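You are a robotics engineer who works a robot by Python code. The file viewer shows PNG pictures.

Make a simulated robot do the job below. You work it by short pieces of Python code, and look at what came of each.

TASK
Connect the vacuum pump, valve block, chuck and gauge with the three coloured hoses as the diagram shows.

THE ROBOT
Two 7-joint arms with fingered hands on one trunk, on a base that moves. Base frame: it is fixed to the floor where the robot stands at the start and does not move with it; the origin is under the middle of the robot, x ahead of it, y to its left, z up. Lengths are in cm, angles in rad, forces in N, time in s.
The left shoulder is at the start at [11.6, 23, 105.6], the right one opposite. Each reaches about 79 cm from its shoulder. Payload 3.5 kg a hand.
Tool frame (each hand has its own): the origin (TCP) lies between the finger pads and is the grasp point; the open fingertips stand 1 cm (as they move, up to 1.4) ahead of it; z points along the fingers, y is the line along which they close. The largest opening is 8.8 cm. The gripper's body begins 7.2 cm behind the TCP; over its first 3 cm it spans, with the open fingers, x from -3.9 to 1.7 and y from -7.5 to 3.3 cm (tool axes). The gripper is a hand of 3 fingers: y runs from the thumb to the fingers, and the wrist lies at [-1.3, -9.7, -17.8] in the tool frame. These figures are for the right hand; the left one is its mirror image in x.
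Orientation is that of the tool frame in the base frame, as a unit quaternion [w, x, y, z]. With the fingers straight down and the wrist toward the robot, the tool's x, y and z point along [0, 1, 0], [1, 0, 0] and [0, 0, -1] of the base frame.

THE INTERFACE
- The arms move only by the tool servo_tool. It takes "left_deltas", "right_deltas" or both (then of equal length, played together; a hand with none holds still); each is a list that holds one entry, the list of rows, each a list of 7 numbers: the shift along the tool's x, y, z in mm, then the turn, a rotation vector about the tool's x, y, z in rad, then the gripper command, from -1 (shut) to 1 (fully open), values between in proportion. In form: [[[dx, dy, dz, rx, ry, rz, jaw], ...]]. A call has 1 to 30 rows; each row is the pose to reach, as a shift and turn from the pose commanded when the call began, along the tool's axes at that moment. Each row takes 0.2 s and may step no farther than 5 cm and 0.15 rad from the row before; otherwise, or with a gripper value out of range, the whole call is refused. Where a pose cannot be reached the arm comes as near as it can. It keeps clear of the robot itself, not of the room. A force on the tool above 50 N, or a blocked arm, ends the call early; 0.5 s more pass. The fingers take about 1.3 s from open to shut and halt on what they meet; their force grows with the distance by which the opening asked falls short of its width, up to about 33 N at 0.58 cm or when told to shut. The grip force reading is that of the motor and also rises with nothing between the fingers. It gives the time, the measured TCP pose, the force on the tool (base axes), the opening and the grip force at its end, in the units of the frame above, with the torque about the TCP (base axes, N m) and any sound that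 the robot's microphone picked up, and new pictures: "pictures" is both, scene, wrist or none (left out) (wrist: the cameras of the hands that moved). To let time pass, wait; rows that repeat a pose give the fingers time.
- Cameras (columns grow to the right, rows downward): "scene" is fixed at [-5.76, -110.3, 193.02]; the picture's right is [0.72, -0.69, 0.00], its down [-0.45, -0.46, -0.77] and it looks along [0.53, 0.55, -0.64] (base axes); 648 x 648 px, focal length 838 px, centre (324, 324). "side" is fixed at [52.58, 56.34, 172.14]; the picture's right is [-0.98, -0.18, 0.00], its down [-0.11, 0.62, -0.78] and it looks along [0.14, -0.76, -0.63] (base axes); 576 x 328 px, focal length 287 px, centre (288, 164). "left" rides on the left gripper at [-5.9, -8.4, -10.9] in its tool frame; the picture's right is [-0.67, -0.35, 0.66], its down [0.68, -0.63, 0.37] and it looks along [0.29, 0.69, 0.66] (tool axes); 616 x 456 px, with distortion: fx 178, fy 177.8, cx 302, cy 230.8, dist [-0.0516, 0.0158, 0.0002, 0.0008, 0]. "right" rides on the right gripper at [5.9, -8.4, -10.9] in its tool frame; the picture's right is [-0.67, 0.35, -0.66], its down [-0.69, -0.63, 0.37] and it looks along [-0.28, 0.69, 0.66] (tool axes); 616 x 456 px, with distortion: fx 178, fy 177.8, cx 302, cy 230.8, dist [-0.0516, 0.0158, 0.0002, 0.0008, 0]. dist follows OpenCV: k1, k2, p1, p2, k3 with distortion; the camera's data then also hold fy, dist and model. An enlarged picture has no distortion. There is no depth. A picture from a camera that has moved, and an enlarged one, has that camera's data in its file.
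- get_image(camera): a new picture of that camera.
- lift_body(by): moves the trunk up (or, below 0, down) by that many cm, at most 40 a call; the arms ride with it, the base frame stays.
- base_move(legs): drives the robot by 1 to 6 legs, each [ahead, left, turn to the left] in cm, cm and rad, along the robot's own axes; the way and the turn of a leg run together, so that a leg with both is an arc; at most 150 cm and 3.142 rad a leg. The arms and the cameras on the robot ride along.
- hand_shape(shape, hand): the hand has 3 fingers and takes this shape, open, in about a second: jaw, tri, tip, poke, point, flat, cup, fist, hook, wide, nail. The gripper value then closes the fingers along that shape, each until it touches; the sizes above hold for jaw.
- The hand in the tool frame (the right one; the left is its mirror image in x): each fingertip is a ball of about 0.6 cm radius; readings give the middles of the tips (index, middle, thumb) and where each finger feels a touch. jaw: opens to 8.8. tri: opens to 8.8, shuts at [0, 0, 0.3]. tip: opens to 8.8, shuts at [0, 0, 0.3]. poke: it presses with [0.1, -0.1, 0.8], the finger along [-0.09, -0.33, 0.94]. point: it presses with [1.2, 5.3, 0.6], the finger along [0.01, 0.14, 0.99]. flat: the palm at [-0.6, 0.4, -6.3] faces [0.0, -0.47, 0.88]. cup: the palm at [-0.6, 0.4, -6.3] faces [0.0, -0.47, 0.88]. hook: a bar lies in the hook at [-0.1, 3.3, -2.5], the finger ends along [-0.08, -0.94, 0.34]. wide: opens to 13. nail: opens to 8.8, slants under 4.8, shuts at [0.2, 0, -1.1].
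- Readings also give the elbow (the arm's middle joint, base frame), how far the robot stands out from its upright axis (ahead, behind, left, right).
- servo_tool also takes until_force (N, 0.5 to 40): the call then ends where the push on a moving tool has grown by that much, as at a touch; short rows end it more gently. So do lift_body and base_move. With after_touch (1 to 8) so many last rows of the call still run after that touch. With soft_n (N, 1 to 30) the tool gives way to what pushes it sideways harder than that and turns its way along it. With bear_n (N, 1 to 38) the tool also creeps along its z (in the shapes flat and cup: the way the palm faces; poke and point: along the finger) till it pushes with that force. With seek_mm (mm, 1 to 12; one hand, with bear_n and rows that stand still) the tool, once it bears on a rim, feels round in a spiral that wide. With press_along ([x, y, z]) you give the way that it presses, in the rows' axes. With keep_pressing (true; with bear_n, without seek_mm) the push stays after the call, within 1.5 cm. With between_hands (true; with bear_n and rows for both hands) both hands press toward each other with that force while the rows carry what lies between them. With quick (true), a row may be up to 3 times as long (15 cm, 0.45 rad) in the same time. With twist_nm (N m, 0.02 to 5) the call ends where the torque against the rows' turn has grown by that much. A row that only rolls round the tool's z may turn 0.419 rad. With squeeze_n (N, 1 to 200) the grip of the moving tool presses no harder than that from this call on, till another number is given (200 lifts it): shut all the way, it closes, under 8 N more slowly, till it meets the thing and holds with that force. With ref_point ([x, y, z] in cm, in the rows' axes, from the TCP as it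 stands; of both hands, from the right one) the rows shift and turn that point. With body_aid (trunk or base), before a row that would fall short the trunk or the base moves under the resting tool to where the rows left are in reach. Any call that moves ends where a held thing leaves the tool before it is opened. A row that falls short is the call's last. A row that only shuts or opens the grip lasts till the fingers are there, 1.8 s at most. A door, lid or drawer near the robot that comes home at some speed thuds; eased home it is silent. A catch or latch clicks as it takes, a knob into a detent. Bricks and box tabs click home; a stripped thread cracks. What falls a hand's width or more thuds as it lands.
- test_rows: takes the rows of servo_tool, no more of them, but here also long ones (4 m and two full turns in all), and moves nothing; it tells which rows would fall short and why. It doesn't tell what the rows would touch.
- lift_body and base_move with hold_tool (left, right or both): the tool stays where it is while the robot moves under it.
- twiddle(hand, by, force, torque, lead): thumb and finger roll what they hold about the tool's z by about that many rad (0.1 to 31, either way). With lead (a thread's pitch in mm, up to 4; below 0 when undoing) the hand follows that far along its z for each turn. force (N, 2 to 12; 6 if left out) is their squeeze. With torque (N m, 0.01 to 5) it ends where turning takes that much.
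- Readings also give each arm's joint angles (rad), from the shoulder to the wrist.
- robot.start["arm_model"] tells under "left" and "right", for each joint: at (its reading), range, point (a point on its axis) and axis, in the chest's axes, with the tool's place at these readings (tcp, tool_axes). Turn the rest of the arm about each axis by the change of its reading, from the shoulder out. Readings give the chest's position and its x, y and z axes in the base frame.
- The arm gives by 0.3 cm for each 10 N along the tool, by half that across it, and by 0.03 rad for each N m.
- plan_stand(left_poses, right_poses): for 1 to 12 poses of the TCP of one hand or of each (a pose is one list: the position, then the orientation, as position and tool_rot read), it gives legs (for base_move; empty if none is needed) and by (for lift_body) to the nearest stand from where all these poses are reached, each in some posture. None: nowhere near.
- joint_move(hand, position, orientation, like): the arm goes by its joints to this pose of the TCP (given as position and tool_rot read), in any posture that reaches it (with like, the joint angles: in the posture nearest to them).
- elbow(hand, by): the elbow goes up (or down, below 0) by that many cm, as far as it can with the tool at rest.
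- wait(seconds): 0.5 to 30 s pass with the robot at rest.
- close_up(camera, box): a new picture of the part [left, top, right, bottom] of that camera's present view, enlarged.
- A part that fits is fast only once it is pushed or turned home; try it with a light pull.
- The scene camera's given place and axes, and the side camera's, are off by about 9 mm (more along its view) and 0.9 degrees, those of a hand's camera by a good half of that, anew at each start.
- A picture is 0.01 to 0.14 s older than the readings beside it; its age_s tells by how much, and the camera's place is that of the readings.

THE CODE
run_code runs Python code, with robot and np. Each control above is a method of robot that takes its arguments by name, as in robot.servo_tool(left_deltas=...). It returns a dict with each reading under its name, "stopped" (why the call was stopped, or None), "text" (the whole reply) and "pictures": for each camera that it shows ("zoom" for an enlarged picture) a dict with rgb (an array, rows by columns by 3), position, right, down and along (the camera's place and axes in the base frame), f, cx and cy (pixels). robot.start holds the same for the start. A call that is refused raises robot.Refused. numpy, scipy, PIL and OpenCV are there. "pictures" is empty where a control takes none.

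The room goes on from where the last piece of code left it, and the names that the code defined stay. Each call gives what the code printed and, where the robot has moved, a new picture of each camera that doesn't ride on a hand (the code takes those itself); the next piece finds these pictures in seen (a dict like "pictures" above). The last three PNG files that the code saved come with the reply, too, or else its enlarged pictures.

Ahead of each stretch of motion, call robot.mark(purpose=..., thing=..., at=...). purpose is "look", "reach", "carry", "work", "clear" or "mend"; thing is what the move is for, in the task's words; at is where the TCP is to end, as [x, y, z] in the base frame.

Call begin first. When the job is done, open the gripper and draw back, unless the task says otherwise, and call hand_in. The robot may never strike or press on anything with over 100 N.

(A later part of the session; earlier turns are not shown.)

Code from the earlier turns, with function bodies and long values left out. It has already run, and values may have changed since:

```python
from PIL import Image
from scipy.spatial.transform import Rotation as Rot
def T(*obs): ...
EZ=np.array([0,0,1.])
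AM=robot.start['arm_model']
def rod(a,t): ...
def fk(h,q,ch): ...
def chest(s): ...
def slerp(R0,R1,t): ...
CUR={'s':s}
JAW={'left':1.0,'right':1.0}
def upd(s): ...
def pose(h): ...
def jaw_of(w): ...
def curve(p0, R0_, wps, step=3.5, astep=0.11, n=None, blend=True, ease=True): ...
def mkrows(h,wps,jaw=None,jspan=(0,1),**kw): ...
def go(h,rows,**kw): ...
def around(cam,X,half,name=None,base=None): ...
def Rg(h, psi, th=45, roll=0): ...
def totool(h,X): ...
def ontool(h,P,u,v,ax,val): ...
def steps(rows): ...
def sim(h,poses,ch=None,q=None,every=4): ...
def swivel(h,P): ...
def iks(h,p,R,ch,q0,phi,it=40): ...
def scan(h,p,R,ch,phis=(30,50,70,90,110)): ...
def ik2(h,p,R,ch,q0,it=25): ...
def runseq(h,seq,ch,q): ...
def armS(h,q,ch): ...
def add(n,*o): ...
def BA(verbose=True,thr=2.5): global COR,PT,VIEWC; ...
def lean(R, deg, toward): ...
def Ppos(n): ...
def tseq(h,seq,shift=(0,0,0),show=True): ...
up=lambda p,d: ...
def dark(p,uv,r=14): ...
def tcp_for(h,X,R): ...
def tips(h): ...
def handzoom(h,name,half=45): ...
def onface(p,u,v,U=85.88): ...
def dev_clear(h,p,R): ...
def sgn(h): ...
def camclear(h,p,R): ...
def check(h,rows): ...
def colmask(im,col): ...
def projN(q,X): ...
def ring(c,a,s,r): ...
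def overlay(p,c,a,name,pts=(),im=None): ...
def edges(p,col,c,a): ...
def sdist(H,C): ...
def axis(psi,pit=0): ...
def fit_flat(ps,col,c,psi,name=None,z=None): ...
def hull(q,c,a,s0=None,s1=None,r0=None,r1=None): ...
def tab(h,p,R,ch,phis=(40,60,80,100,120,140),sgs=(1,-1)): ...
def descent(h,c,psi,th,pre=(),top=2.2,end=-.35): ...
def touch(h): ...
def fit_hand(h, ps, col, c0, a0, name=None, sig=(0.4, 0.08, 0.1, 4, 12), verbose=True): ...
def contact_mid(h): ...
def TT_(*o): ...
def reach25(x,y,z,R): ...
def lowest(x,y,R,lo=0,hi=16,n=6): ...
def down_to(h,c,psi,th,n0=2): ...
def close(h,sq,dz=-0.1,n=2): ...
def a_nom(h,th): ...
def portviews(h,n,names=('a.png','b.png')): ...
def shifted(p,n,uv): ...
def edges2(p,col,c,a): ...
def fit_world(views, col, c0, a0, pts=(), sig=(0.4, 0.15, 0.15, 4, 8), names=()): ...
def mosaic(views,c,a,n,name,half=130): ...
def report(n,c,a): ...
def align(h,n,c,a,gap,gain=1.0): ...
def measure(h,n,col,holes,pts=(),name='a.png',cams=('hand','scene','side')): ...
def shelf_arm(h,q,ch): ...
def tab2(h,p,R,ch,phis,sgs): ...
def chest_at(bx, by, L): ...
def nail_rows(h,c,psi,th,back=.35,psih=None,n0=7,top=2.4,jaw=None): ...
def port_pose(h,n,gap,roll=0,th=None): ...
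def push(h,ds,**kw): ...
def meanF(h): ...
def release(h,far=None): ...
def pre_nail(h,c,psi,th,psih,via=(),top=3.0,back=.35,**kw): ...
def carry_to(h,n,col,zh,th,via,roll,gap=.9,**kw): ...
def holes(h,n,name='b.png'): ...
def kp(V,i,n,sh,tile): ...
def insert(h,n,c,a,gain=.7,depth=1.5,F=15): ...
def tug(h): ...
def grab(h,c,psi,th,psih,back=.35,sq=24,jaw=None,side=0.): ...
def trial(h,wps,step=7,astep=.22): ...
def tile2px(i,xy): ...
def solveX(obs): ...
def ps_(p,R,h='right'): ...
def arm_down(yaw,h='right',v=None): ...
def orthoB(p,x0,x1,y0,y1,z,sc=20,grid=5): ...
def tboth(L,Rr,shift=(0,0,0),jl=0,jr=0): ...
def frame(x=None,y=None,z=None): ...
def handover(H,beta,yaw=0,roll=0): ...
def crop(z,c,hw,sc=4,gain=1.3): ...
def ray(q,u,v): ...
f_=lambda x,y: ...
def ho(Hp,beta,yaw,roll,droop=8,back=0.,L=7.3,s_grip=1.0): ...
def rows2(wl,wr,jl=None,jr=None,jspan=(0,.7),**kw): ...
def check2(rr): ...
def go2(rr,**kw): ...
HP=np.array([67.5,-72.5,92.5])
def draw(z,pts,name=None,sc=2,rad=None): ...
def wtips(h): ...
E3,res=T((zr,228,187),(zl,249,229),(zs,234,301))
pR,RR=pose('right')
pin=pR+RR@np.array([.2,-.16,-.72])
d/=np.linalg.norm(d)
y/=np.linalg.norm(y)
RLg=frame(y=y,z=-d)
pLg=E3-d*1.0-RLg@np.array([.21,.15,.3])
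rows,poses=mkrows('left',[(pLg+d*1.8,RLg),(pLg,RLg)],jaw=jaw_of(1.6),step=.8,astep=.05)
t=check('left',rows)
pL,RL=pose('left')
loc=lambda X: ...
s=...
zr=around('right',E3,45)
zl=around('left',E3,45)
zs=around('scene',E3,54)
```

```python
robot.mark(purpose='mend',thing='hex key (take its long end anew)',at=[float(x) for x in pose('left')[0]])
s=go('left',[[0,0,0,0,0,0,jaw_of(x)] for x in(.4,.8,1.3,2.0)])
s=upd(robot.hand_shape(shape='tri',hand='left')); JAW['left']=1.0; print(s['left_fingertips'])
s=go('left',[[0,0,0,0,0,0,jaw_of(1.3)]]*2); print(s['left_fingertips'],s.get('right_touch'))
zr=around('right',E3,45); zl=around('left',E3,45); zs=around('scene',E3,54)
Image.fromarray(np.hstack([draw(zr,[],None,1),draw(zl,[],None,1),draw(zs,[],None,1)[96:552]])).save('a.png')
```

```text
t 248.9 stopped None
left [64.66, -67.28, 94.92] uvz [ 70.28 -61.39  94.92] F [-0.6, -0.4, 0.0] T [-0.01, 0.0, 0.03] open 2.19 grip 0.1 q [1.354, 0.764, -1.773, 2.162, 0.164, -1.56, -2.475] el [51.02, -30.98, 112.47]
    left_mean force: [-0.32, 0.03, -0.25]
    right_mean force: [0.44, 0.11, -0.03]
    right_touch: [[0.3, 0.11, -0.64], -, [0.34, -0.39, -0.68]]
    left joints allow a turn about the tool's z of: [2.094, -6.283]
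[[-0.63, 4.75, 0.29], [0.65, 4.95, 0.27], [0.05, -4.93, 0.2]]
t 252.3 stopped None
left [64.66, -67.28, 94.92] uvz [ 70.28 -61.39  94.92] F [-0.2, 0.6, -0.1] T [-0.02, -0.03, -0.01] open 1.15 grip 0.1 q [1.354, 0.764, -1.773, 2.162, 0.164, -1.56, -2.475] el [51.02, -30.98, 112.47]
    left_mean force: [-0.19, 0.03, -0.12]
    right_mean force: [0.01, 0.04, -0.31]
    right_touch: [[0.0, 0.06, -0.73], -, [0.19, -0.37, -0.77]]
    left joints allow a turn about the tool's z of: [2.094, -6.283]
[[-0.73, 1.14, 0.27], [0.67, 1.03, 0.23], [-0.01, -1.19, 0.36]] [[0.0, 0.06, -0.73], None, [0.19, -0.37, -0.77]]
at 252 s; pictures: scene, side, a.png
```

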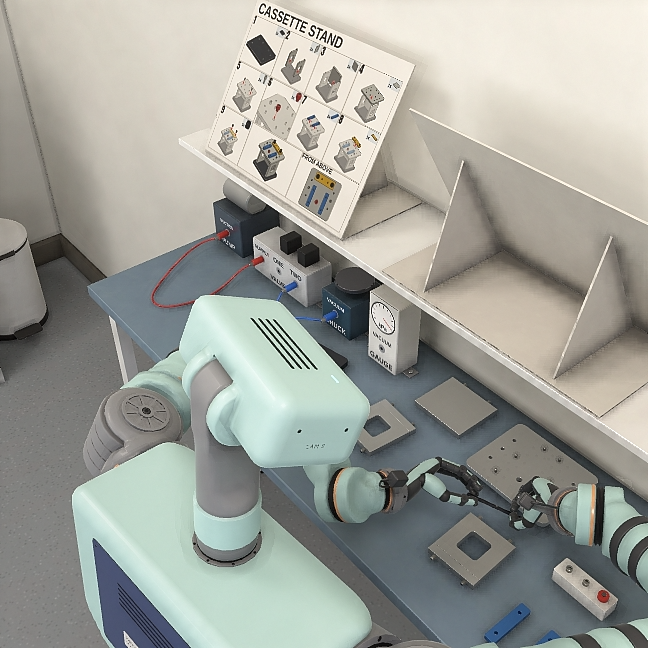

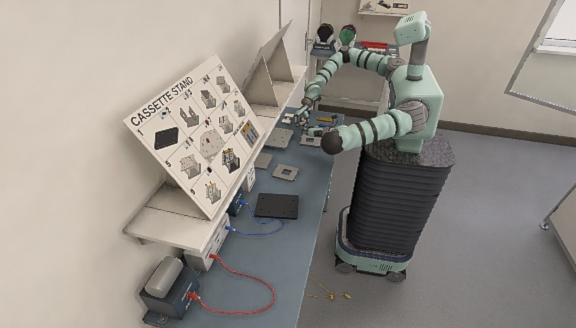

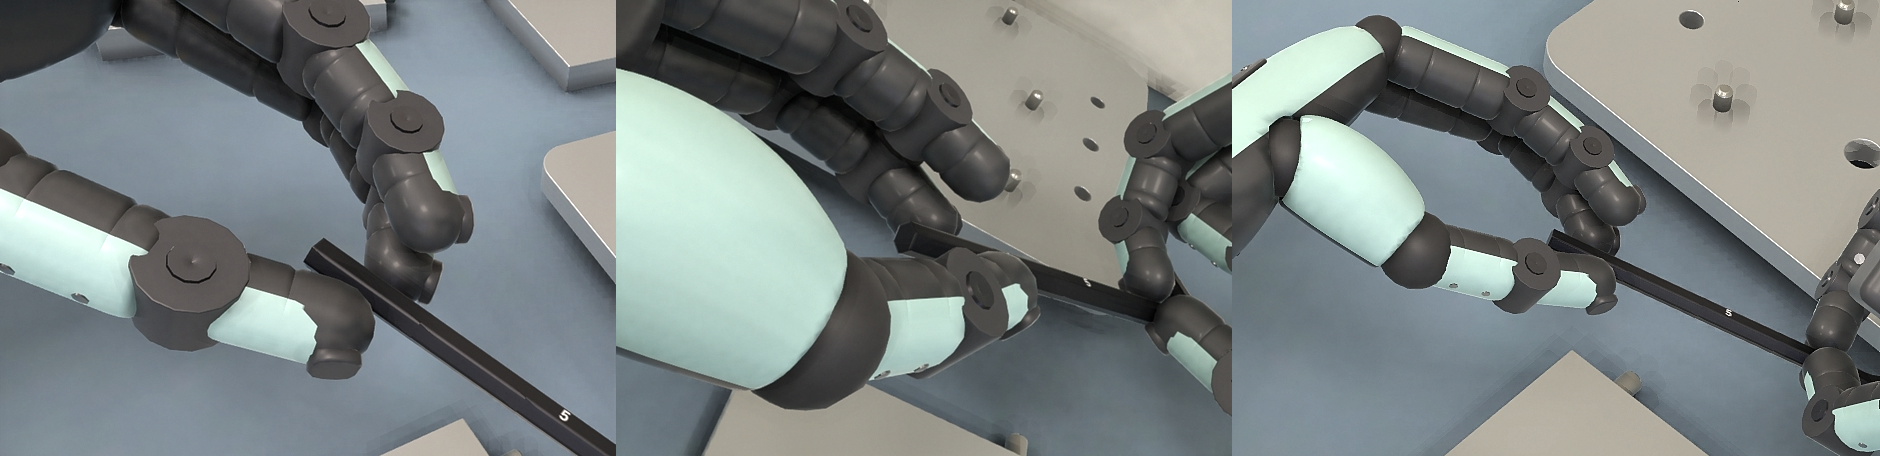

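```python
ch=chest(CUR['s'])
for Hp,beta,yaw,roll in [((66,-70,93),80,29,3),((66,-70,93),80,10,3),((66,-70,93),80,45,3),((66,-70,93),80,29,15),((66,-70,93),90,15,15),((66,-70,93),90,0,15),((66,-70,93),90,-15,10)]:
    r_,l_=ho(np.array(Hp,float),beta,yaw,roll,droop=16); _,l2=ho(np.array(Hp,float),beta,yaw,roll,back=3,droop=16)
    print(Hp,beta,yaw,roll,dev_clear('right',*r_),dev_clear('left',*l2)); tab2('right',*r_,ch,(40,60,80,100,120),(1,)); tab2('left',*l_,ch,(60,80,100,120),(-1,))
```

```text
(66, -70, 93) 80 29 3 {} {}
      40:[1.4|-1.6 1.2 3.0|z94 c15.1] 60:[1.4|-1.1 0.9 2.9|z98 c15.1] 80:[1.4|-0.6 0.8 2.7|z103 c14.5] 100:[1.4|-0.0 0.7 2.3|z108 c13.2] 120:[1.4|0.5 0.8 1.9|z113 c10.6]
      60:[2.0|1.3 -2.3 2.9|z104 c13.5] 80:[2.0|1.4 -2.1 3.0|z112 c13.5] 100:[2.1|1.4 -1.8 3.0|z120 c13.5] 120:[2.1|1.3 -1.5 3.1|z128 c13.4]
(66, -70, 93) 80 10 3 {} {}
      40:[1.7|-1.7 0.7 -2.8|z92 c17.0] 60:[1.7|-1.3 0.4 -2.8|z97 c17.0] 80:[1.7|-0.2 0.2 2.6|z102 c17.0] 100:[1.7|1.1 0.3 1.5|z108 c15.9] 120:[1.7|1.3 0.7 1.2|z114 c13.2]
      60:[2.0|1.2 -1.9 2.3|z104 c11.1] 80:[2.0|1.2 -1.6 2.4|z112 c11.1] 100:[2.0|1.2 -1.4 2.5|z120 c11.1] 120:[2.0|1.1 -1.1 2.7|z128 c11.1]
(66, -70, 93) 80 45 3 {} {}
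      40:[1.1|-1.6 1.6 2.7|z97 c14.6] 60:[1.1|-1.2 1.4 2.6|z100 c14.1] 80:[1.1|-0.8 1.2 2.5|z104 c13.2] 100:[1.1|-0.4 1.2 2.3|z108 c11.3] 120:[1.1|0.0 1.2 2.1|z112 c9.0]
      60:[2.0|1.7 -2.9 -2.7|z105 c14.3] 80:[2.0|1.6 -2.4 -2.8|z112 c14.3] 100:[2.0|1.6 -2.1 -2.8|z120 c14.2] 120:[2.0|1.6 -1.7 -2.8|z128 c14.3]
(66, -70, 93) 80 29 15 {} {}
      40:[1.4|-1.7 1.3 -3.0|z95 c13.1] 60:[1.4|-1.3 1.0 -3.0|z99 c13.1] 80:[1.4|-0.8 0.8 3.1|z104 c12.7] 100:[1.4|-0.2 0.7 2.7|z109 c11.5] 120:[1.4|0.3 0.7 2.3|z115 c9.3]
      60:[1.9|1.4 -2.2 2.7|z105 c9.5] 80:[2.0|1.5 -1.8 2.8|z113 c9.5] 100:[2.0|1.5 -1.5 2.8|z121 c9.5] 120:[2.0|1.5 -1.2 2.9|z129 c9.5]
(66, -70, 93) 90 15 15 {'table': (3.7, 11)} {'shelf': (1.8, 10)}
      40:[1.6|-1.6 0.8 -2.8|z92 c17.3] 60:[1.6|-1.1 0.5 -2.8|z97 c17.3] 80:[1.6|-0.3 0.4 2.9|z102 c17.2] 100:[1.6|0.6 0.4 2.1|z108 c15.9] 120:[1.6|1.0 0.7 1.7|z113 c13.1]
      60:[1.8|1.6 -2.1 2.4|z107 c5.8] 80:[1.8|1.6 -1.8 2.4|z114 c5.8] 100:[1.8|1.6 -1.5 2.3|z122 c5.8] 120:[1.8|1.7 -1.1 2.3|z129 c5.8]
(66, -70, 93) 90 0 15 {'table': (3.7, 11)} {'shelf': (0.9, 10)}
      40:[1.8|-2.0 0.5 -2.2|z91 c19.4] 60:[1.8|-2.0 0.2 -1.8|z96 c19.4] 80:[1.8|1.9 0.2 0.8|z102 c19.4] 100:[1.8|1.7 0.5 1.0|z108 c18.2] 120:[1.8|1.7 0.8 1.1|z114 c14.6]
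      60:[1.7|1.5 -2.0 2.0|z107 c4.1] 80:[1.7|1.6 -1.6 2.0|z114 c4.1] 100:[1.7|1.7 -1.3 1.9|z122 c4.1] 120:[1.7|1.7 -1.0 1.9|z128 c4.1]
(66, -70, 93) 90 -15 10 {'table': (3.3, 11)} {'shelf': (0.6, 10)}
      40:[1.9|3.1 0.3 -1.1|z91 c22.6] 60:[1.9|2.4 0.4 -0.2|z95 c22.6] 80:[1.9|2.1 0.7 0.2|z101 c22.5] 100:[1.9|2.0 0.9 0.5|z107 c19.6] 120:[1.9|1.9 1.2 0.6|z113 c14.8]
      60:[1.7|1.5 -1.8 1.6|z107 c4.1] 80:[1.7|1.6 -1.5 1.6|z114 c4.1] 100:[1.7|1.6 -1.2 1.6|z121 c4.1] 120:[1.7|1.7 -0.8 1.6|z128 c4.1]
at 252 s; pictures: none, as the robot has not moved
```

```python
qR0=np.array(CUR['s']['right_joint angles']); qL0=np.array(CUR['s']['left_joint angles'])
def cont(h,q0,p0,R0_,p1,R1,ph1,ch,n=6):
    ph0=swivel(h,fk(h,q0,ch)[2]); q=q0.copy(); worst=9
    for t in np.linspace(0,1,n+1)[1:]:
        qn,e=iks(h,p0+(p1-p0)*t,slerp(R0_,R1,t),ch,q,ph0+(ph1-ph0)*t,it=25)
        qn[4:]=q[4:]+(qn[4:]-q[4:]+np.pi)%(2*np.pi)-np.pi; q=qn
        worst=min(worst,(q-AM[h]['lo']).min(),(AM[h]['hi']-q).min(),0 if e>.01 else 9)
    return q,worst
pR,RR=pose('right'); pL,RL=pose('left'); res=[]
for Hp in [(64,-70,93),(62,-64,93)]:
  for beta in (70,80):
    for yaw in (5,15,25):
      for roll in (0,15):
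        r_,l_=ho(np.array(Hp,float),beta,yaw,roll,droop=14)
        bR=max([(cont('right',qR0,pR,RR,*r_,np.radians(ph),ch)[1],ph) for ph in(50,70,90)])
        out=[]
        for mis in (0,20):
            Rl=l_[1]@rod(EZ,-np.radians(mis)); out.append(max([(round(cont('left',qL0,pL,RL,l_[0],Rl,np.radians(ph),ch)[1],2),ph) for ph in(90,120)]))
        print(Hp,beta,yaw,roll,'R',round(bR[0],2),bR[1],'L',out)
```

```text
(64, -70, 93) 70 5 0 R 0.46 70 L [(np.float64(-0.44), 120), (np.float64(-0.28), 120)]
(64, -70, 93) 70 5 15 R 0.45 70 L [(np.float64(-0.89), 120), (np.float64(-0.73), 90)]
(64, -70, 93) 70 15 0 R 0.27 70 L [(np.float64(-0.2), 120), (np.float64(-0.03), 120)]
(64, -70, 93) 70 15 15 R 0.35 50 L [(np.float64(-0.54), 120), (np.float64(-0.43), 120)]
(64, -70, 93) 70 25 0 R -0.09 50 L [(np.float64(0.04), 120), (np.float64(0.21), 120)]
(64, -70, 93) 70 25 15 R 0.19 50 L [(np.float64(-0.25), 120), (np.float64(-0.15), 120)]
(64, -70, 93) 80 5 0 R 0.39 50 L [(np.float64(-0.61), 120), (np.float64(-0.39), 120)]
(64, -70, 93) 80 5 15 R 0.41 50 L [(np.float64(-1.06), 120), (np.float64(-0.72), 90)]
(64, -70, 93) 80 15 0 R -0.01 50 L [(np.float64(-0.38), 120), (np.float64(-0.16), 120)]
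(64, -70, 93) 80 15 15 R 0.31 50 L [(np.float64(-0.76), 120), (np.float64(-0.47), 90)]
(64, -70, 93) 80 25 0 R -0.25 50 L [(np.float64(-0.16), 120), (np.float64(0.1), 90)]
(64, -70, 93) 80 25 15 R 0.12 50 L [(np.float64(-0.49), 120), (np.float64(-0.21), 90)]
(62, -64, 93) 70 5 0 R 0.25 50 L [(np.float64(-0.48), 120), (np.float64(-0.31), 120)]
(62, -64, 93) 70 5 15 R 0.36 50 L [(np.float64(-0.95), 120), (np.float64(-0.77), 120)]
(62, -64, 93) 70 15 0 R 0.42 50 L [(np.float64(-0.22), 120), (np.float64(-0.04), 120)]
(62, -64, 93) 70 15 15 R 0.43 50 L [(np.float64(-0.58), 120), (np.float64(-0.46), 120)]
(62, -64, 93) 70 25 0 R 0.13 50 L [(np.float64(0.04), 120), (np.float64(0.16), 120)]
(62, -64, 93) 70 25 15 R 0.33 50 L [(np.float64(-0.27), 120), (np.float64(-0.17), 120)]
(62, -64, 93) 80 5 0 R 0.48 50 L [(np.float64(-0.63), 120), (np.float64(-0.38), 120)]
(62, -64, 93) 80 5 15 R 0.46 50 L [(np.float64(-1.09), 120), (np.float64(-0.74), 90)]
(62, -64, 93) 80 15 0 R 0.27 50 L [(np.float64(-0.37), 120), (np.float64(-0.14), 120)]
(62, -64, 93) 80 15 15 R 0.38 50 L [(np.float64(-0.78), 120), (np.float64(-0.48), 90)]
(62, -64, 93) 80 25 0 R -0.09 50 L [(np.float64(-0.13), 120), (np.float64(0.1), 90)]
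(62, -64, 93) 80 25 15 R 0.28 50 L [(np.float64(-0.5), 120), (np.float64(-0.22), 90)]
at 252 s; pictures: none, as the robot has not moved
```

```python
s=upd(robot.hand_shape(shape='tip',hand='left')); JAW['left']=1.0; print(s['left_fingertips'])
pR,RR=pose('right'); pL,RL=pose('left')
def ho2(Hp,beta,yaw,roll,mis,back):
    r_,l_=ho(np.array(Hp,float),beta,yaw,roll,droop=15,back=back,L=7.15); return r_,(l_[0],l_[1]@rod(EZ,-np.radians(mis)))
for Hp,beta,yaw,roll,mis in [((62.5,-65,92.5),70,25,-2,18),((62.5,-65,92.5),68,25,0,18),((62.5,-65,92.5),65,27,0,15)]:
    m=ho2((np.array(Hp)+HP)/2,(beta+32)/2,(yaw+29)/2,1,mis/2,4.0); f=ho2(Hp,beta,yaw,roll,mis,3.2); g=ho2(Hp,beta,yaw,roll,mis,0)
    rr,pp=rows2([(pL-RL[:,2]*3,RL),m[1],f[1]],[(pR+(m[0][0]-pR)*.1,slerp(RR,m[0][1],.1)),m[0],f[0]],jl=jaw_of(2.2),jspan=(.3,.9),step=1.8,astep=.06)
    t=tboth([q_ for q_ in pp['left']]+[g[1]],[q_ for q_ in pp['right']]+[g[0]],jl=-.5,jr=-1); print(len(pp['left']),t[:300],dev_clear('right',*f[0]),dev_clear('left',*f[1]))
    if 'every row' in t: break
# key end relative to the left hand along the way
for (pl_,Rl_),(pr_,Rr_) in list(zip(pp['left'],pp['right']))[::2]: print((Rl_.T@(pr_+Rr_@np.array([7.1,-.15,1.1])-pl_)).round(1),end=' ')
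```

```text
[[-0.06, 4.78, 0.25], [0.86, -0.39, -3.56], [-0.02, -4.97, 0.12]]
15 every row is in reach {} {}
[ 0.4 -0.1 -0.4] [ 0.3 -0.1  1.1] [ 0.4 -0.1  1.8] [ 0.3 -0.1  2.5] [ 0.2 -0.1  2.8] [ 0.2 -0.   2.6] [ 0.2 -0.   2.5] [0.2 0.  2.5]
at 254 s; pictures: scene, side
```

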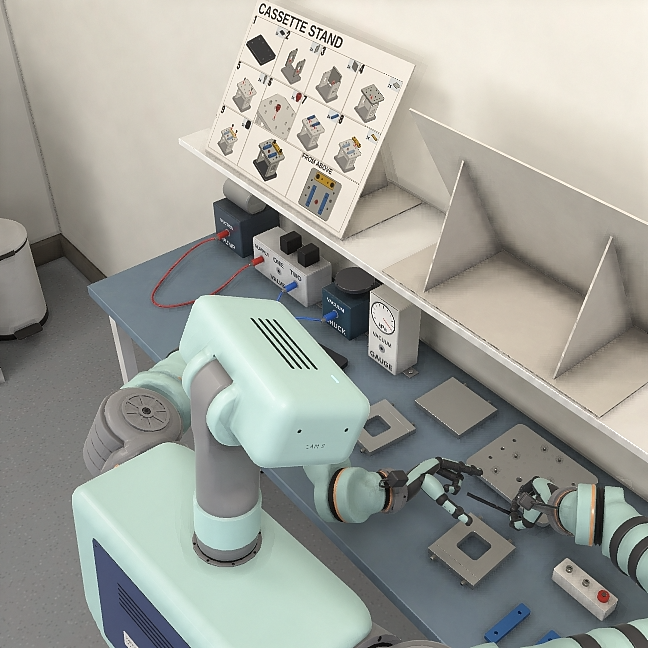

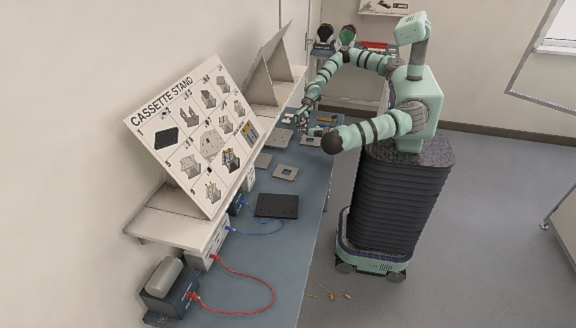

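```python
robot.mark(purpose='mend',thing='hex key (turn its long end up for the left hand)',at=[float(x) for x in f[0][0]])
s=go2(rr)
pR,RR=pose('right'); Kend=pR+RR@np.array([7.1,-.15,1.1]); Km=pR+RR@np.array([5,-.15,.6])
zr=around('right',Km,60); zl=around('left',Kend,50); zs=around('scene',Km,54)
Image.fromarray(np.hstack([draw(zr,[Kend],None,1,.25),draw(zl,[Kend],None,1,.25),draw(zs,[Kend],None,1,.25)[96:552]])).save('a.png')
```

```text
t 256.9 stopped None
left [60.11, -60.29, 100.32] uvz [ 65.14 -54.82 100.32] F [0.0, 0.0, 0.0] T [-0.01, -0.01, -0.01] open 2.06 grip 0.0 q [1.859, 0.937, -1.744, 2.419, 1.311, -1.665, -2.772] el [50.48, -30.91, 128.05]
right [62.42, -64.25, 91.83] uvz [ 67.78 -58.57  91.83] F [0.5, 0.2, -0.7] T [0.0, 0.0, 0.01] open 0.17 grip 5.3 q [0.756, 0.702, -0.929, 1.693, -1.325, 0.483, -3.007] el [42.09, -105.99, 99.55]
    right_touch: [[0.08, 0.09, -0.67], -, [0.15, -0.38, -0.79]]
    left joints allow a turn about the tool's z of: [1.222, -5.411]
    right joints allow a turn about the tool's z of: [0.0, 0.0]
at 257 s; pictures: scene, side, a.png
```

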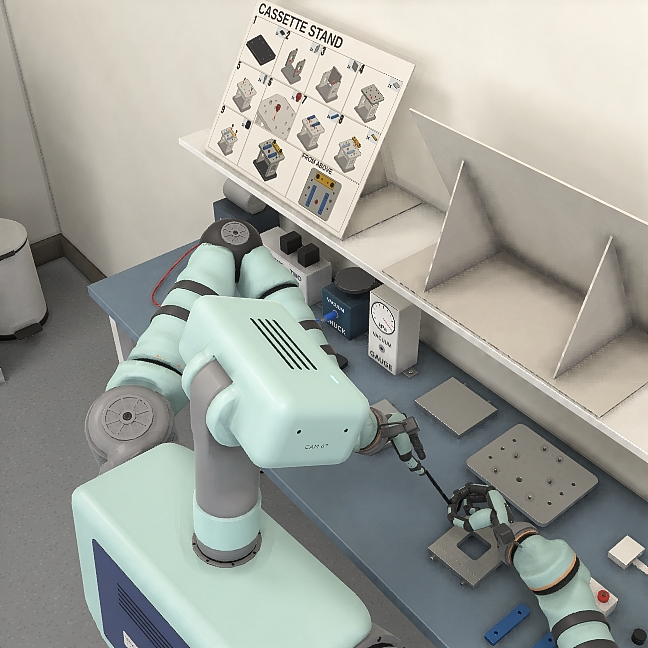

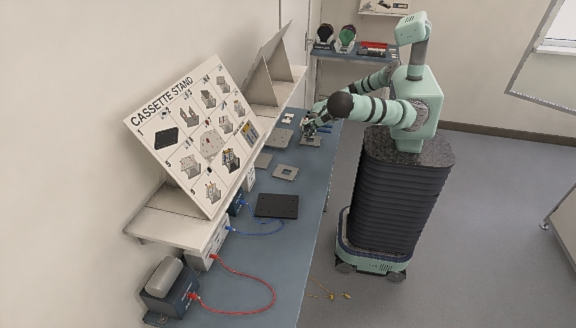

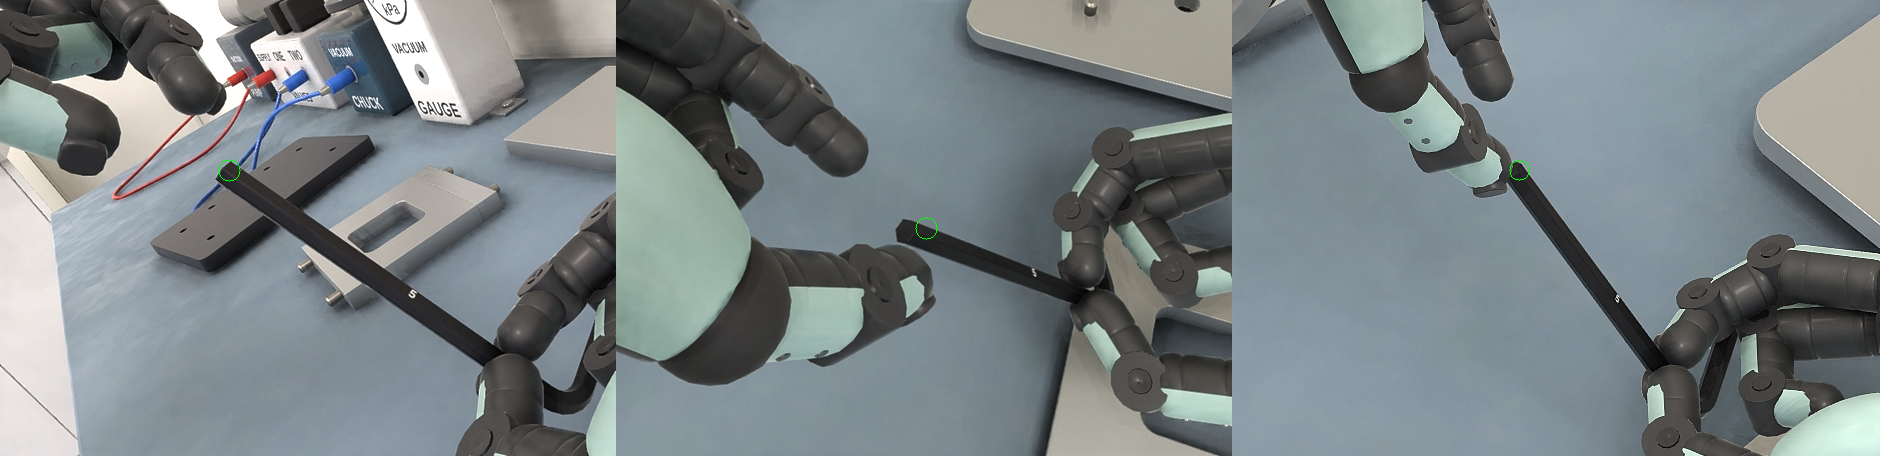

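```python
pL,RL=pose('left'); loc=lambda X:(RL.T@(X-pL)).round(2)
E3,res=T((zr,223,170),(zl,290,231),(zs,285,263)); print('end',E3,res,loc(E3))
I3,res=T((zr,190,83),(zl,224,150),(zs,259,174)); print('index',loc(I3),res)
T3,res=T((zr,90,124),(zs,257,256)); print('thumb',loc(T3),res)
print(CUR['s']['left_fingertips'])
pin=pR+RR@np.array([.17,-.16,-.72]); d=(E3-pin); print(np.linalg.norm(d),RR.T@d/np.linalg.norm(d),d/np.linalg.norm(d),RL.T@d/np.linalg.norm(d))
z2=[around('right',E3+d*.2,38),around('left',E3+d*.2,38),around('scene',E3+d*.2,54)]
pts=[pL+RL@np.array(t) for t in [(0,1.6,.3),(0,-1.66,.3)]]
Image.fromarray(np.hstack([draw(z2[0],pts,None,1,.5),draw(z2[1],pts,None,1,.5),draw(z2[2],pts,None,1,.5)[96:552]])).save('a.png')
```

```text
end [ 60.59 -60.99  98.12] [0.03 0.19 0.18] [0.54 0.23 2.28]
index [0.09 1.49 0.38] [0.14 0.2  0.15]
thumb [-0.02 -1.72  0.43] [0.03 0.03]
[[-0.14, 1.63, 0.41], [0.81, -0.3, -4.0], [-0.01, -1.74, 0.16]]
7.319631388695427 [0.96 0.01 0.28] [-0.26  0.53  0.8 ] [ 0.01  0.02 -1.  ]
at 257 s; pictures: a.png
```

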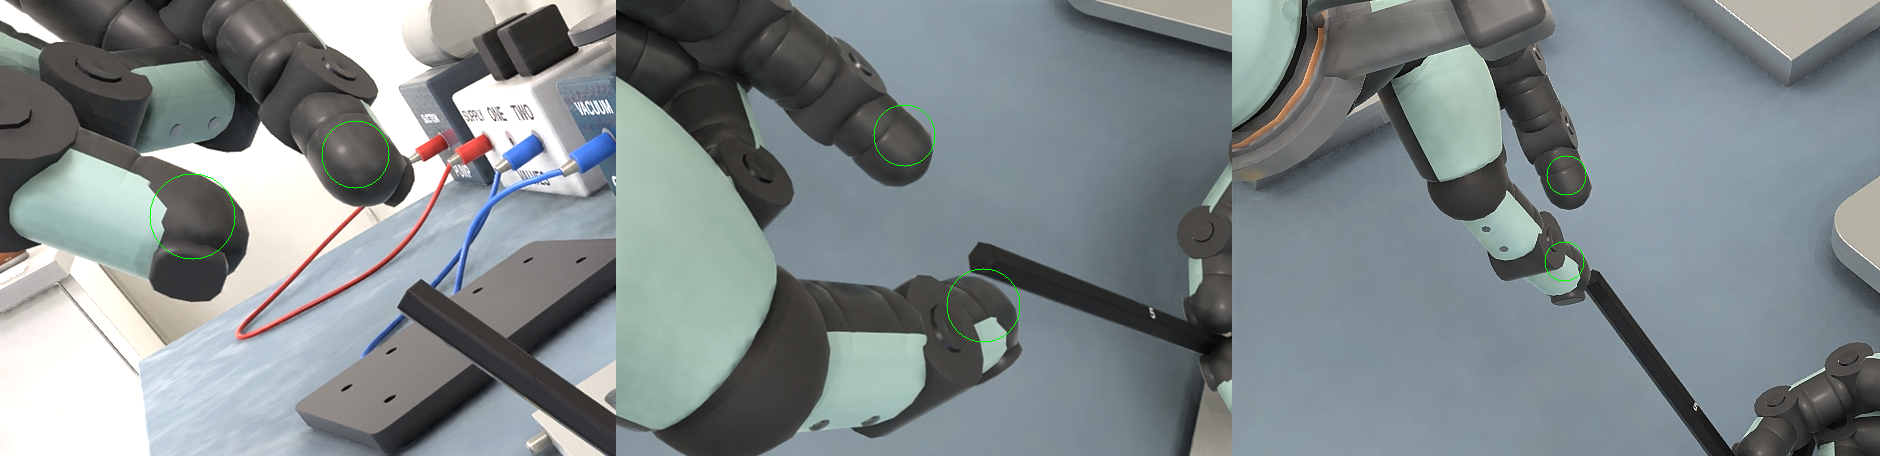

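```python
E3,res=T((z2[0],408-3,296-11),(z2[1],362+6,255-17),(z2[2],360-2,373-13)); print('end',res,loc(E3))
e=loc(E3); sh=np.array([e[0]-0.0,e[1]+.03,e[2]+.75])
rows=[[*map(float,sh*10*np.array([min(1,t*2),min(1,t*2),t])),0,0,0,jaw_of(2.06+(1.4-2.06)*t)] for t in(.12,.3,.55,.8,.95,1,1)]
t=check('left',rows); print(t)
if 'every row' in t:
    robot.mark(purpose='mend',thing='hex key (take its long end)',at=[float(x) for x in pL+RL@sh])
    s=go('left',rows,until_force=3); print(s['left_fingertips'])
    pL,RL=pose('left')
    z2=[around('right',pL,38),around('left',pL,38),around('scene',pL,54)]
    pts=[pL+RL@np.array(t) for t in [(0,1.27,.3),(0,-1.33,.3)]]
    Image.fromarray(np.hstack([draw(z2[0],pts,None,1,.65),draw(z2[1],pts,None,1,.65),draw(z2[2],pts,None,1,.65)[96:552]])).save('a.png')
```

```text
end [0.08 0.05 0.07] [0.47 0.4  2.14]
every row is in reach
t 258.7 stopped None
left [60.8, -61.2, 97.54] uvz [ 65.9  -55.67  97.54] F [-0.5, -0.2, 0.0] T [0.03, 0.01, 0.02] open 1.49 grip 0.1 q [1.789, 0.878, -1.754, 2.367, 1.248, -1.679, -2.752] el [51.57, -31.96, 125.72]
    right_touch: [[0.46, -0.01, -0.55], -, [0.32, -0.58, -0.65]]
    left joints allow a turn about the tool's z of: [1.222, -5.585]
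[[0.01, 1.25, 0.29], [0.74, -0.34, -3.93], [0.02, -1.3, 0.26]]
at 259 s; pictures: scene, side, a.png
```

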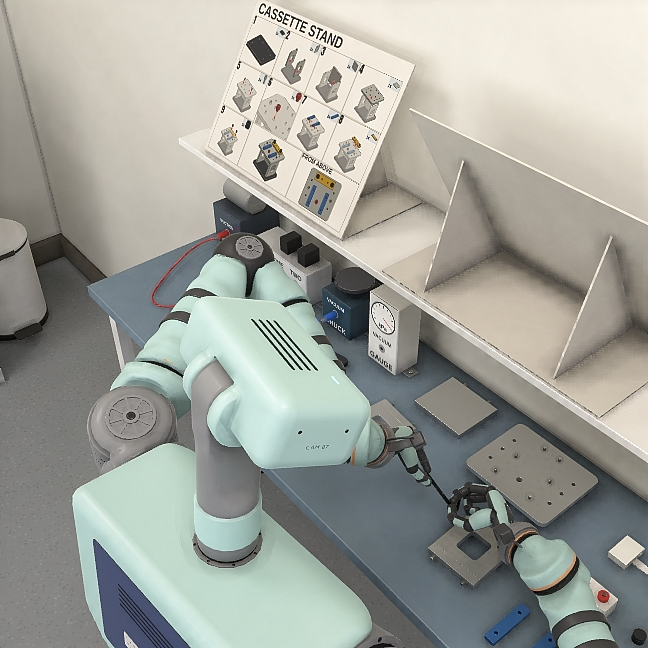

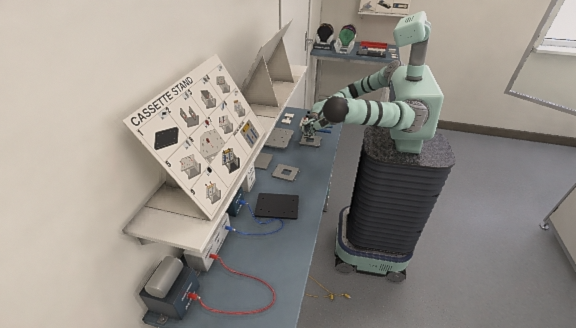

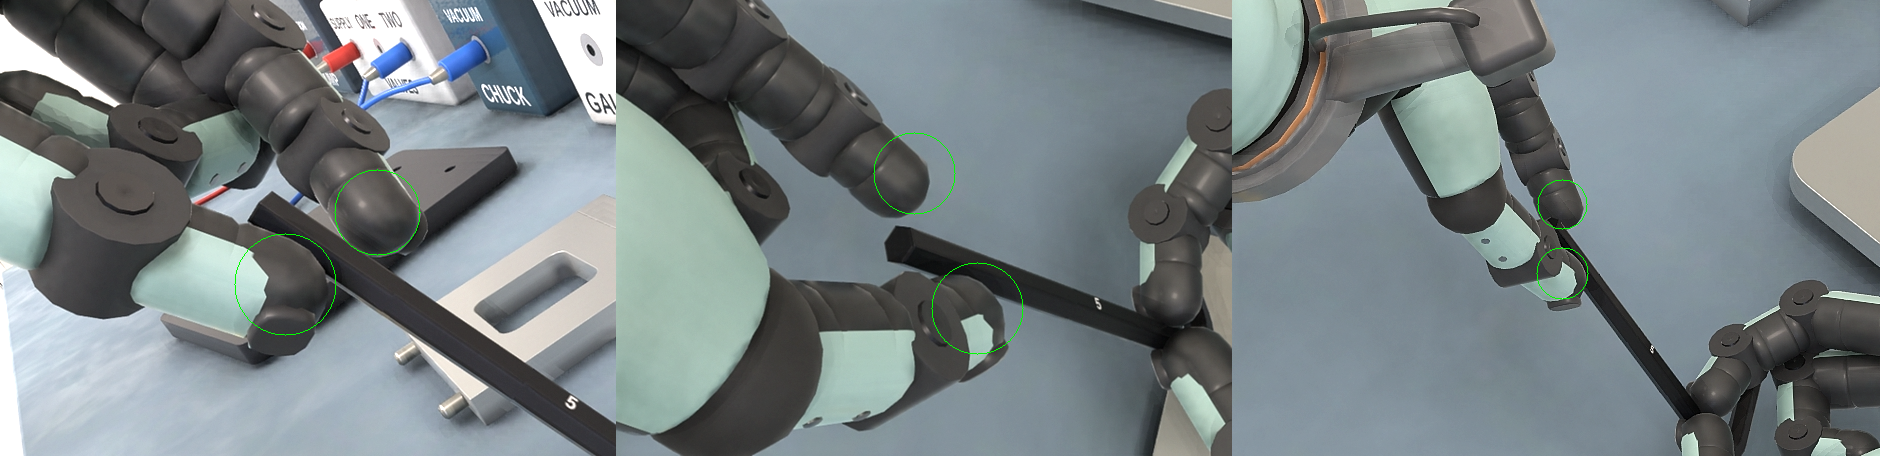

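```python
loc=lambda X:(RL.T@(X-pL)).round(2)
E3,res=T((z2[0],258,207),(z2[1],280+17,245-8),(z2[2],321,316)); print('end',res,loc(E3))
for pr_ in [(0,1),(0,2)]:
    obs=[(z2[0],258,207),(z2[1],280+17,245-8),(z2[2],321,316)]; print(loc(T(*[obs[i] for i in pr_])[0]))
e=loc(E3)
if abs(e[0])<.15 and abs(e[1])<.3:
    s=go('left',[[0,0,0,0,0,0,jaw_of(1.0)],[0,0,0,0,0,0,jaw_of(.65)],[0,0,0,0,0,0,jaw_of(.3)],[0,0,0,0,0,0,jaw_of(.3)]],squeeze_n=6); print(s['left_fingertips'],s.get('left_touch'),s.get('right_touch'))
    z2=[around('right',pL,38),around('left',pL,38),around('scene',pL,54)]
    Image.fromarray(np.hstack([draw(z2[0],[],None,1),draw(z2[1],[],None,1),draw(z2[2],[],None,1)[96:552]])).save('a.png')
```

```text
end [0.04 0.09 0.12] [-0.2  -0.48 -0.7 ]
[-0.11 -0.44 -0.71]
[-0.27 -0.56 -0.68]
at 259 s; pictures: none, as the robot has not moved
```

```python
sh=[-1.2,-4.0,0.5]
s=go('left',[[sh[0]*.6,sh[1]*.6,sh[2],0,0,0,jaw_of(1.4)],[*sh,0,0,0,jaw_of(1.4)],[*sh,0,0,0,jaw_of(1.0)],[*sh,0,0,0,jaw_of(.65)],[*sh,0,0,0,jaw_of(.3)],[*sh,0,0,0,jaw_of(.3)]],squeeze_n=6); print(s['left_fingertips'],s.get('left_touch'),s.get('right_touch'))
pL,RL=pose('left')
z2=[around('right',pL,38),around('left',pL,38),around('scene',pL,54)]
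Image.fromarray(np.hstack([draw(z2[0],[],None,1),draw(z2[1],[],None,1),draw(z2[2],[],None,1)[96:552]])).save('a.png')
```

```text
t 260.8 stopped None
left [60.63, -61.48, 97.79] uvz [ 65.76 -55.96  97.79] F [-0.1, -0.1, -0.2] T [-0.01, 0.01, 0.0] open 0.76 grip 5.5 q [1.796, 0.867, -1.752, 2.368, 1.257, -1.688, -2.742] el [51.76, -32.05, 125.74]
    left_mean force: [-0.17, -0.12, 0.19]
    left_touch: [[-0.21, 0.13, 0.26], -, [-0.1, -0.28, 0.12]]
    right_mean force: [0.38, 0.03, -0.26]
    right_touch: [[0.39, -0.03, -0.64], -, [0.28, -0.48, -0.72]]
    left joints allow a turn about the tool's z of: [1.222, -5.585]
[[-0.17, 0.63, 0.28], [0.72, -0.3, -4.7], [-0.03, -0.82, 0.0]] [[-0.21, 0.13, 0.26], None, [-0.1, -0.28, 0.12]] [[0.39, -0.03, -0.64], None, [0.28, -0.48, -0.72]]
at 261 s; pictures: scene, side, a.png
```

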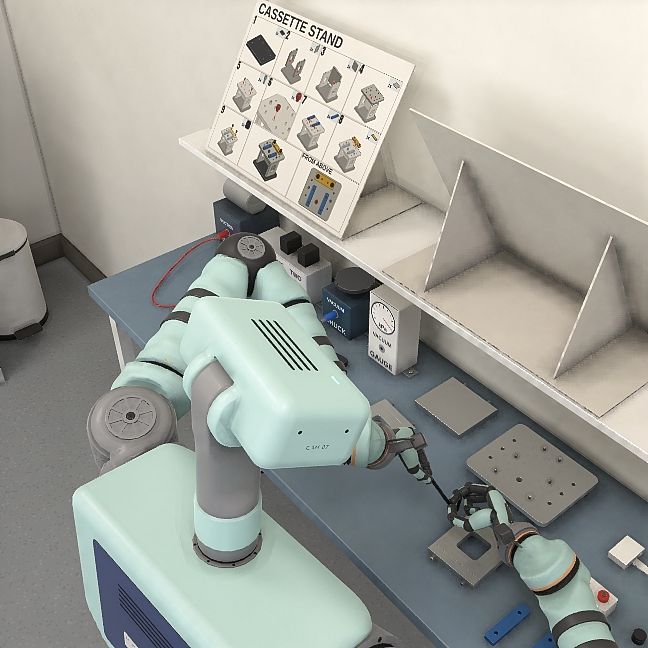

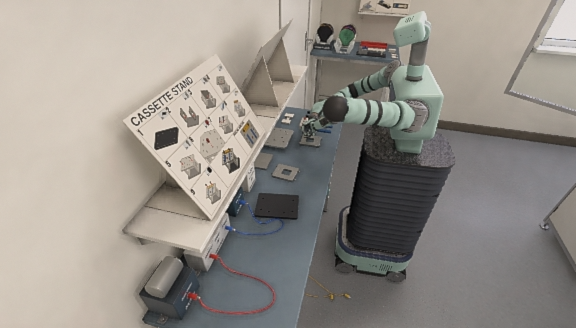

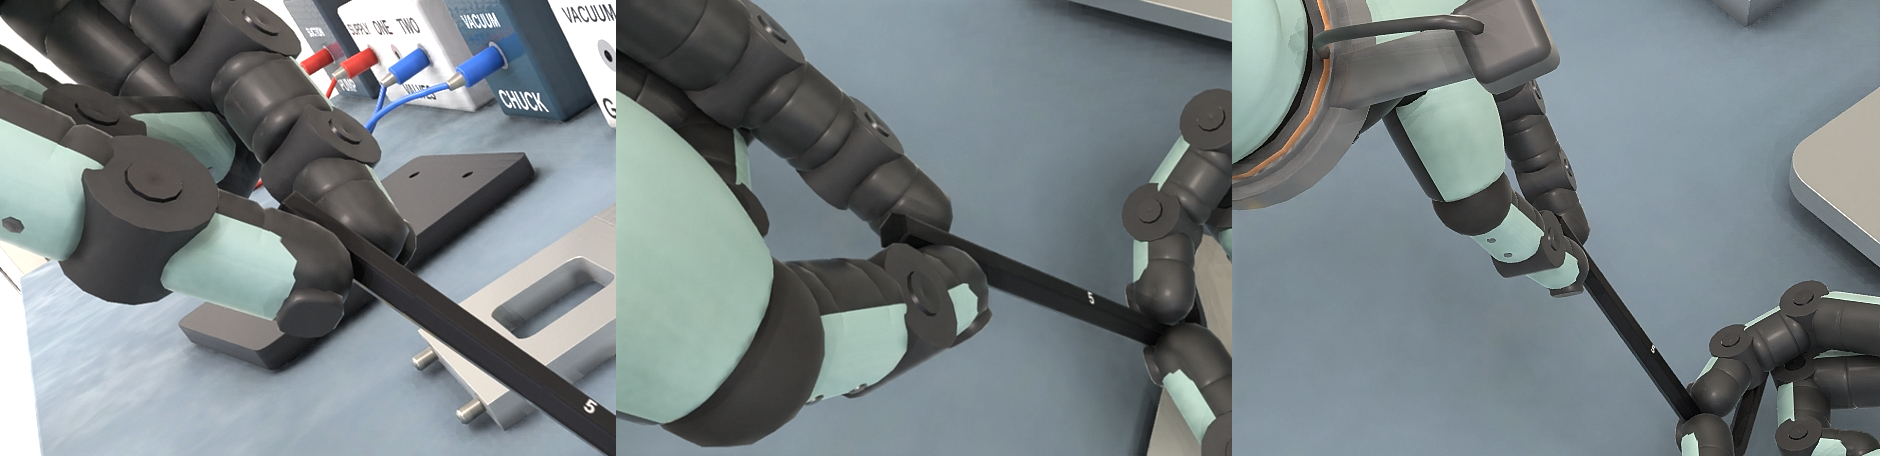

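```python
s=go('right',[[0,0,0,0,0,0,jaw_of(x)] for x in(.5,.8,1.1,1.5,2.0,2.0,2.0)]); print(s['left_fingertips'],s.get('left_touch'),s['left_grasp_force'],s.get('right_touch'))
Km=pL+RL[:,2]*4
z2=[around('right',Km,70),around('left',Km,70),around('scene',Km,54)]
Image.fromarray(np.hstack([draw(z2[0],[],None,1),draw(z2[1],[],None,1),draw(z2[2],[],None,1)[96:552]])).save('a.png')
```

```text
t 263.3 stopped None
right [62.43, -64.26, 91.83] uvz [ 67.79 -58.57  91.83] F [0.1, -0.3, 0.4] T [-0.02, 0.0, 0.01] open 1.96 grip 0.1 q [0.761, 0.707, -0.932, 1.698, -1.326, 0.478, -2.997] el [42.45, -105.9, 99.47]
    left_mean force: [-0.04, -0.08, 0.22]
    left_touch: [[-0.2, 0.2, 0.35], -, [-0.06, -0.29, 0.21]]
    right_mean force: [-0.22, -0.04, -0.02]
    right joints allow a turn about the tool's z of: [0.0, 0.0]
[[-0.15, 0.54, 0.24], [0.71, -0.19, -4.88], [-0.1, -0.8, 0.12]] [[-0.2, 0.2, 0.35], None, [-0.06, -0.29, 0.21]] 5.5 None
at 263 s; pictures: scene, side, a.png
```

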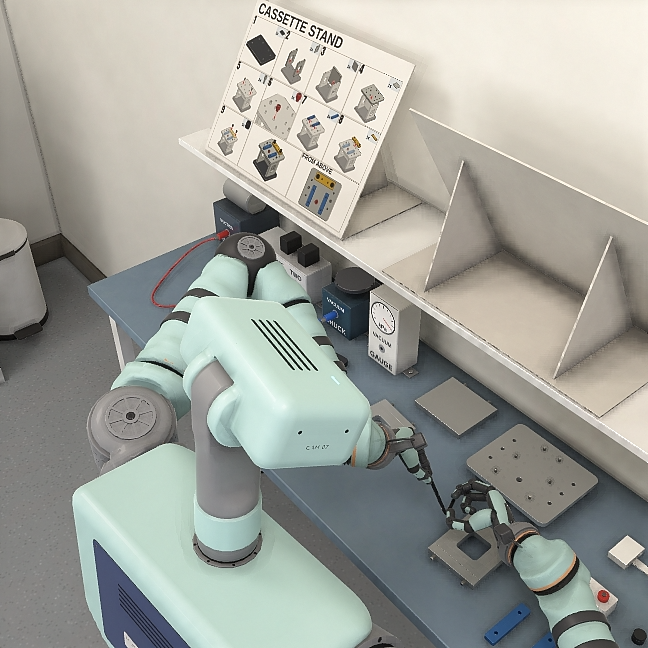

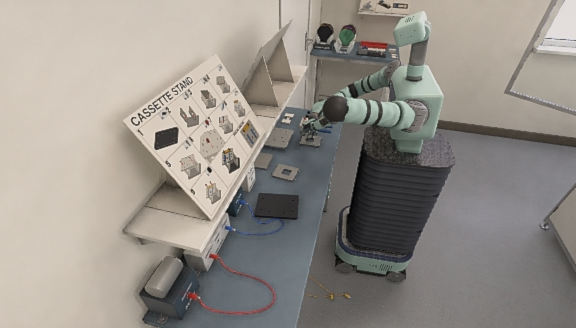

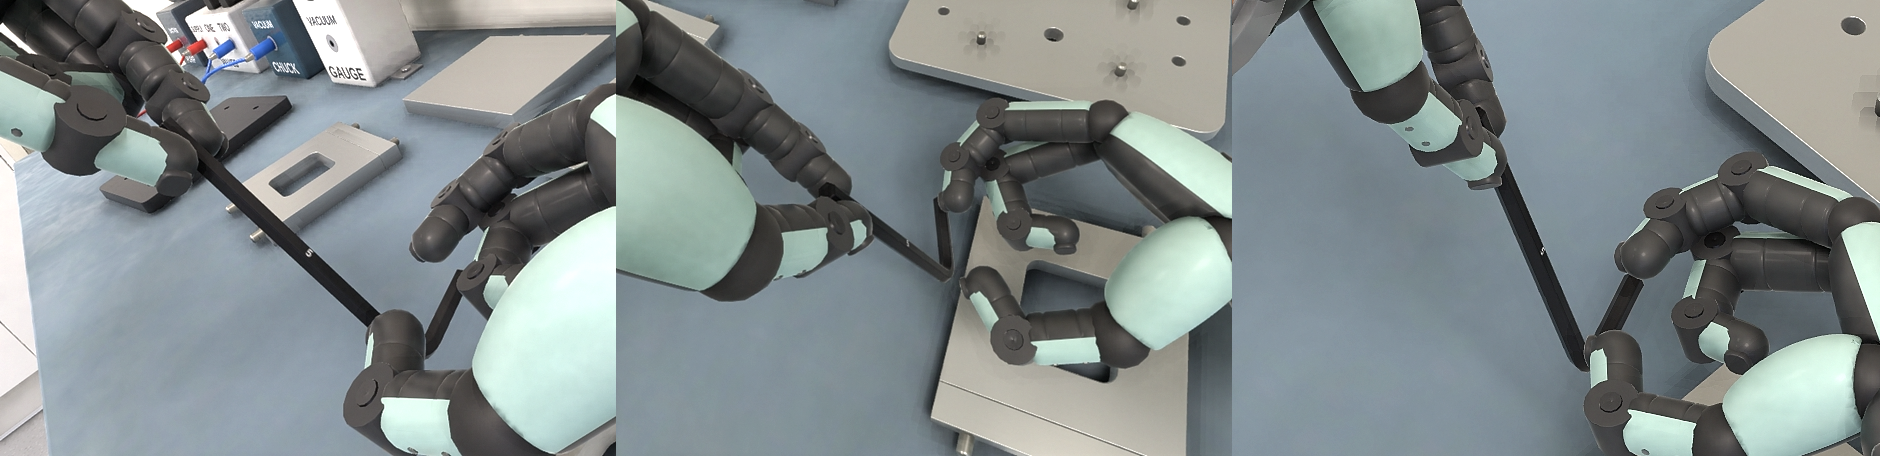

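```python
def Rhook(yaw,tau,lean=0):
    # short leg (tool y) heads along yaw; tau: ramp angle (tip down); lean about the short leg
    a=np.array([np.cos(np.radians(yaw)),np.sin(np.radians(yaw)),0]); t=np.radians(tau)
    y=a*np.cos(t)-EZ*np.sin(t); z=-a*np.sin(t)-EZ*np.cos(t)
    return rod(y,np.radians(lean))@frame(y=y,z=z)
pL,RL=pose('left'); pR,RR=pose('right'); print(RL)
bnow=np.array(CUR['s']['robot x, y, heading'][:2]); btar=np.array([15,-70.5]); sh=np.r_[btar-bnow,0]
for yaw in (90,110,70):
  for tau in (15,25):
    Rh=Rhook(yaw,tau)
    wps=[(np.array([52,-50,100.]),Rhook((43+yaw)/2,0,0)),(np.array([40,-33,88.]),Rhook(yaw,tau/2)),(np.array([35,-33,65.]),Rh),(np.array([34,-35,44.]),Rh)]
    poses,_=curve(pL+sh,RL,wps,step=7,astep=.25,blend=False,ease=False)
    print(yaw,tau,len(poses),tboth(poses,None,sh,jl=JAW['left'])[:250])
for P,Rr in [((48,-92,122),Rg('right',60,20,15)),((50,-95,120),Rg('right',30,25,25)),((52,-92,122),Rg('right',95,30,15))]:
    wps=[(pR+np.array([0,-5,2.]),RR),(np.array([58,-80,104.]),slerp(RR,Rr,.45)),(np.array(P,float),Rr)]
    poses,_=curve(pR,RR,wps,step=5,astep=.2,blend=False,ease=False); print(P,len(poses),tboth(None,poses)[:200])
```

```text
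[[-0.59  0.76  0.27]
 [ 0.58  0.64 -0.51]
 [-0.56 -0.14 -0.81]]
90 15 13 left hand would fall short: row 5, 6, 7, 8 (row 5: joint 3, 4 at its end (1 is at the shoulder); short by 3.0 cm and 0.052 rad; another posture of the arm reaches the last pose; with body_aid the robot looks for a place from which the rows are in rea
90 25 13 left hand would fall short: row 5, 6, 7, 8 (row 5: joint 3, 4 at its end (1 is at the shoulder); short by 3.3 cm and 0.07 rad; another posture of the arm reaches the last pose; with body_aid the robot looks for a place from which the rows are in reac
110 15 14 every row is in reach
110 25 14 every row is in reach
70 15 13 left hand would fall short: row 4, 5, 6, 7, 8, 9 (row 4: joint 3, 4, 7 at its end (1 is at the shoulder); short by 2.3 cm and 0.017 rad; another posture of the arm reaches the last pose; with body_aid the robot looks for a place from which the rows a
70 25 13 left hand would fall short: row 4, 5, 6, 7, 8, 9 (row 4: joint 3, 4, 7 at its end (1 is at the shoulder); short by 2.3 cm and 0.035 rad; another posture of the arm reaches the last pose; with body_aid the robot looks for a place from which the rows a
(48, -92, 122) 9 right hand would fall short: row 1 (row 1: joint 7 at its end (1 is at the shoulder); short by 1.0 cm and 0.0 rad; another posture of the arm reaches the last pose; with body_aid the robot looks for a
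(50, -95, 120) 10 right hand would fall short: row 1, 7, 8 (row 1: joint 7 at its end (1 is at the shoulder); short by 0.6 cm and 0.0 rad; another posture of the arm reaches the last pose; with body_aid the robot looks
(52, -92, 122) 9 right hand would fall short: row 1 (row 1: joint 7 at its end (1 is at the shoulder); short by 0.8 cm and 0.0 rad; another posture of the arm reaches the last pose; with body_aid the robot looks for a
at 263 s; pictures: scene, side
```

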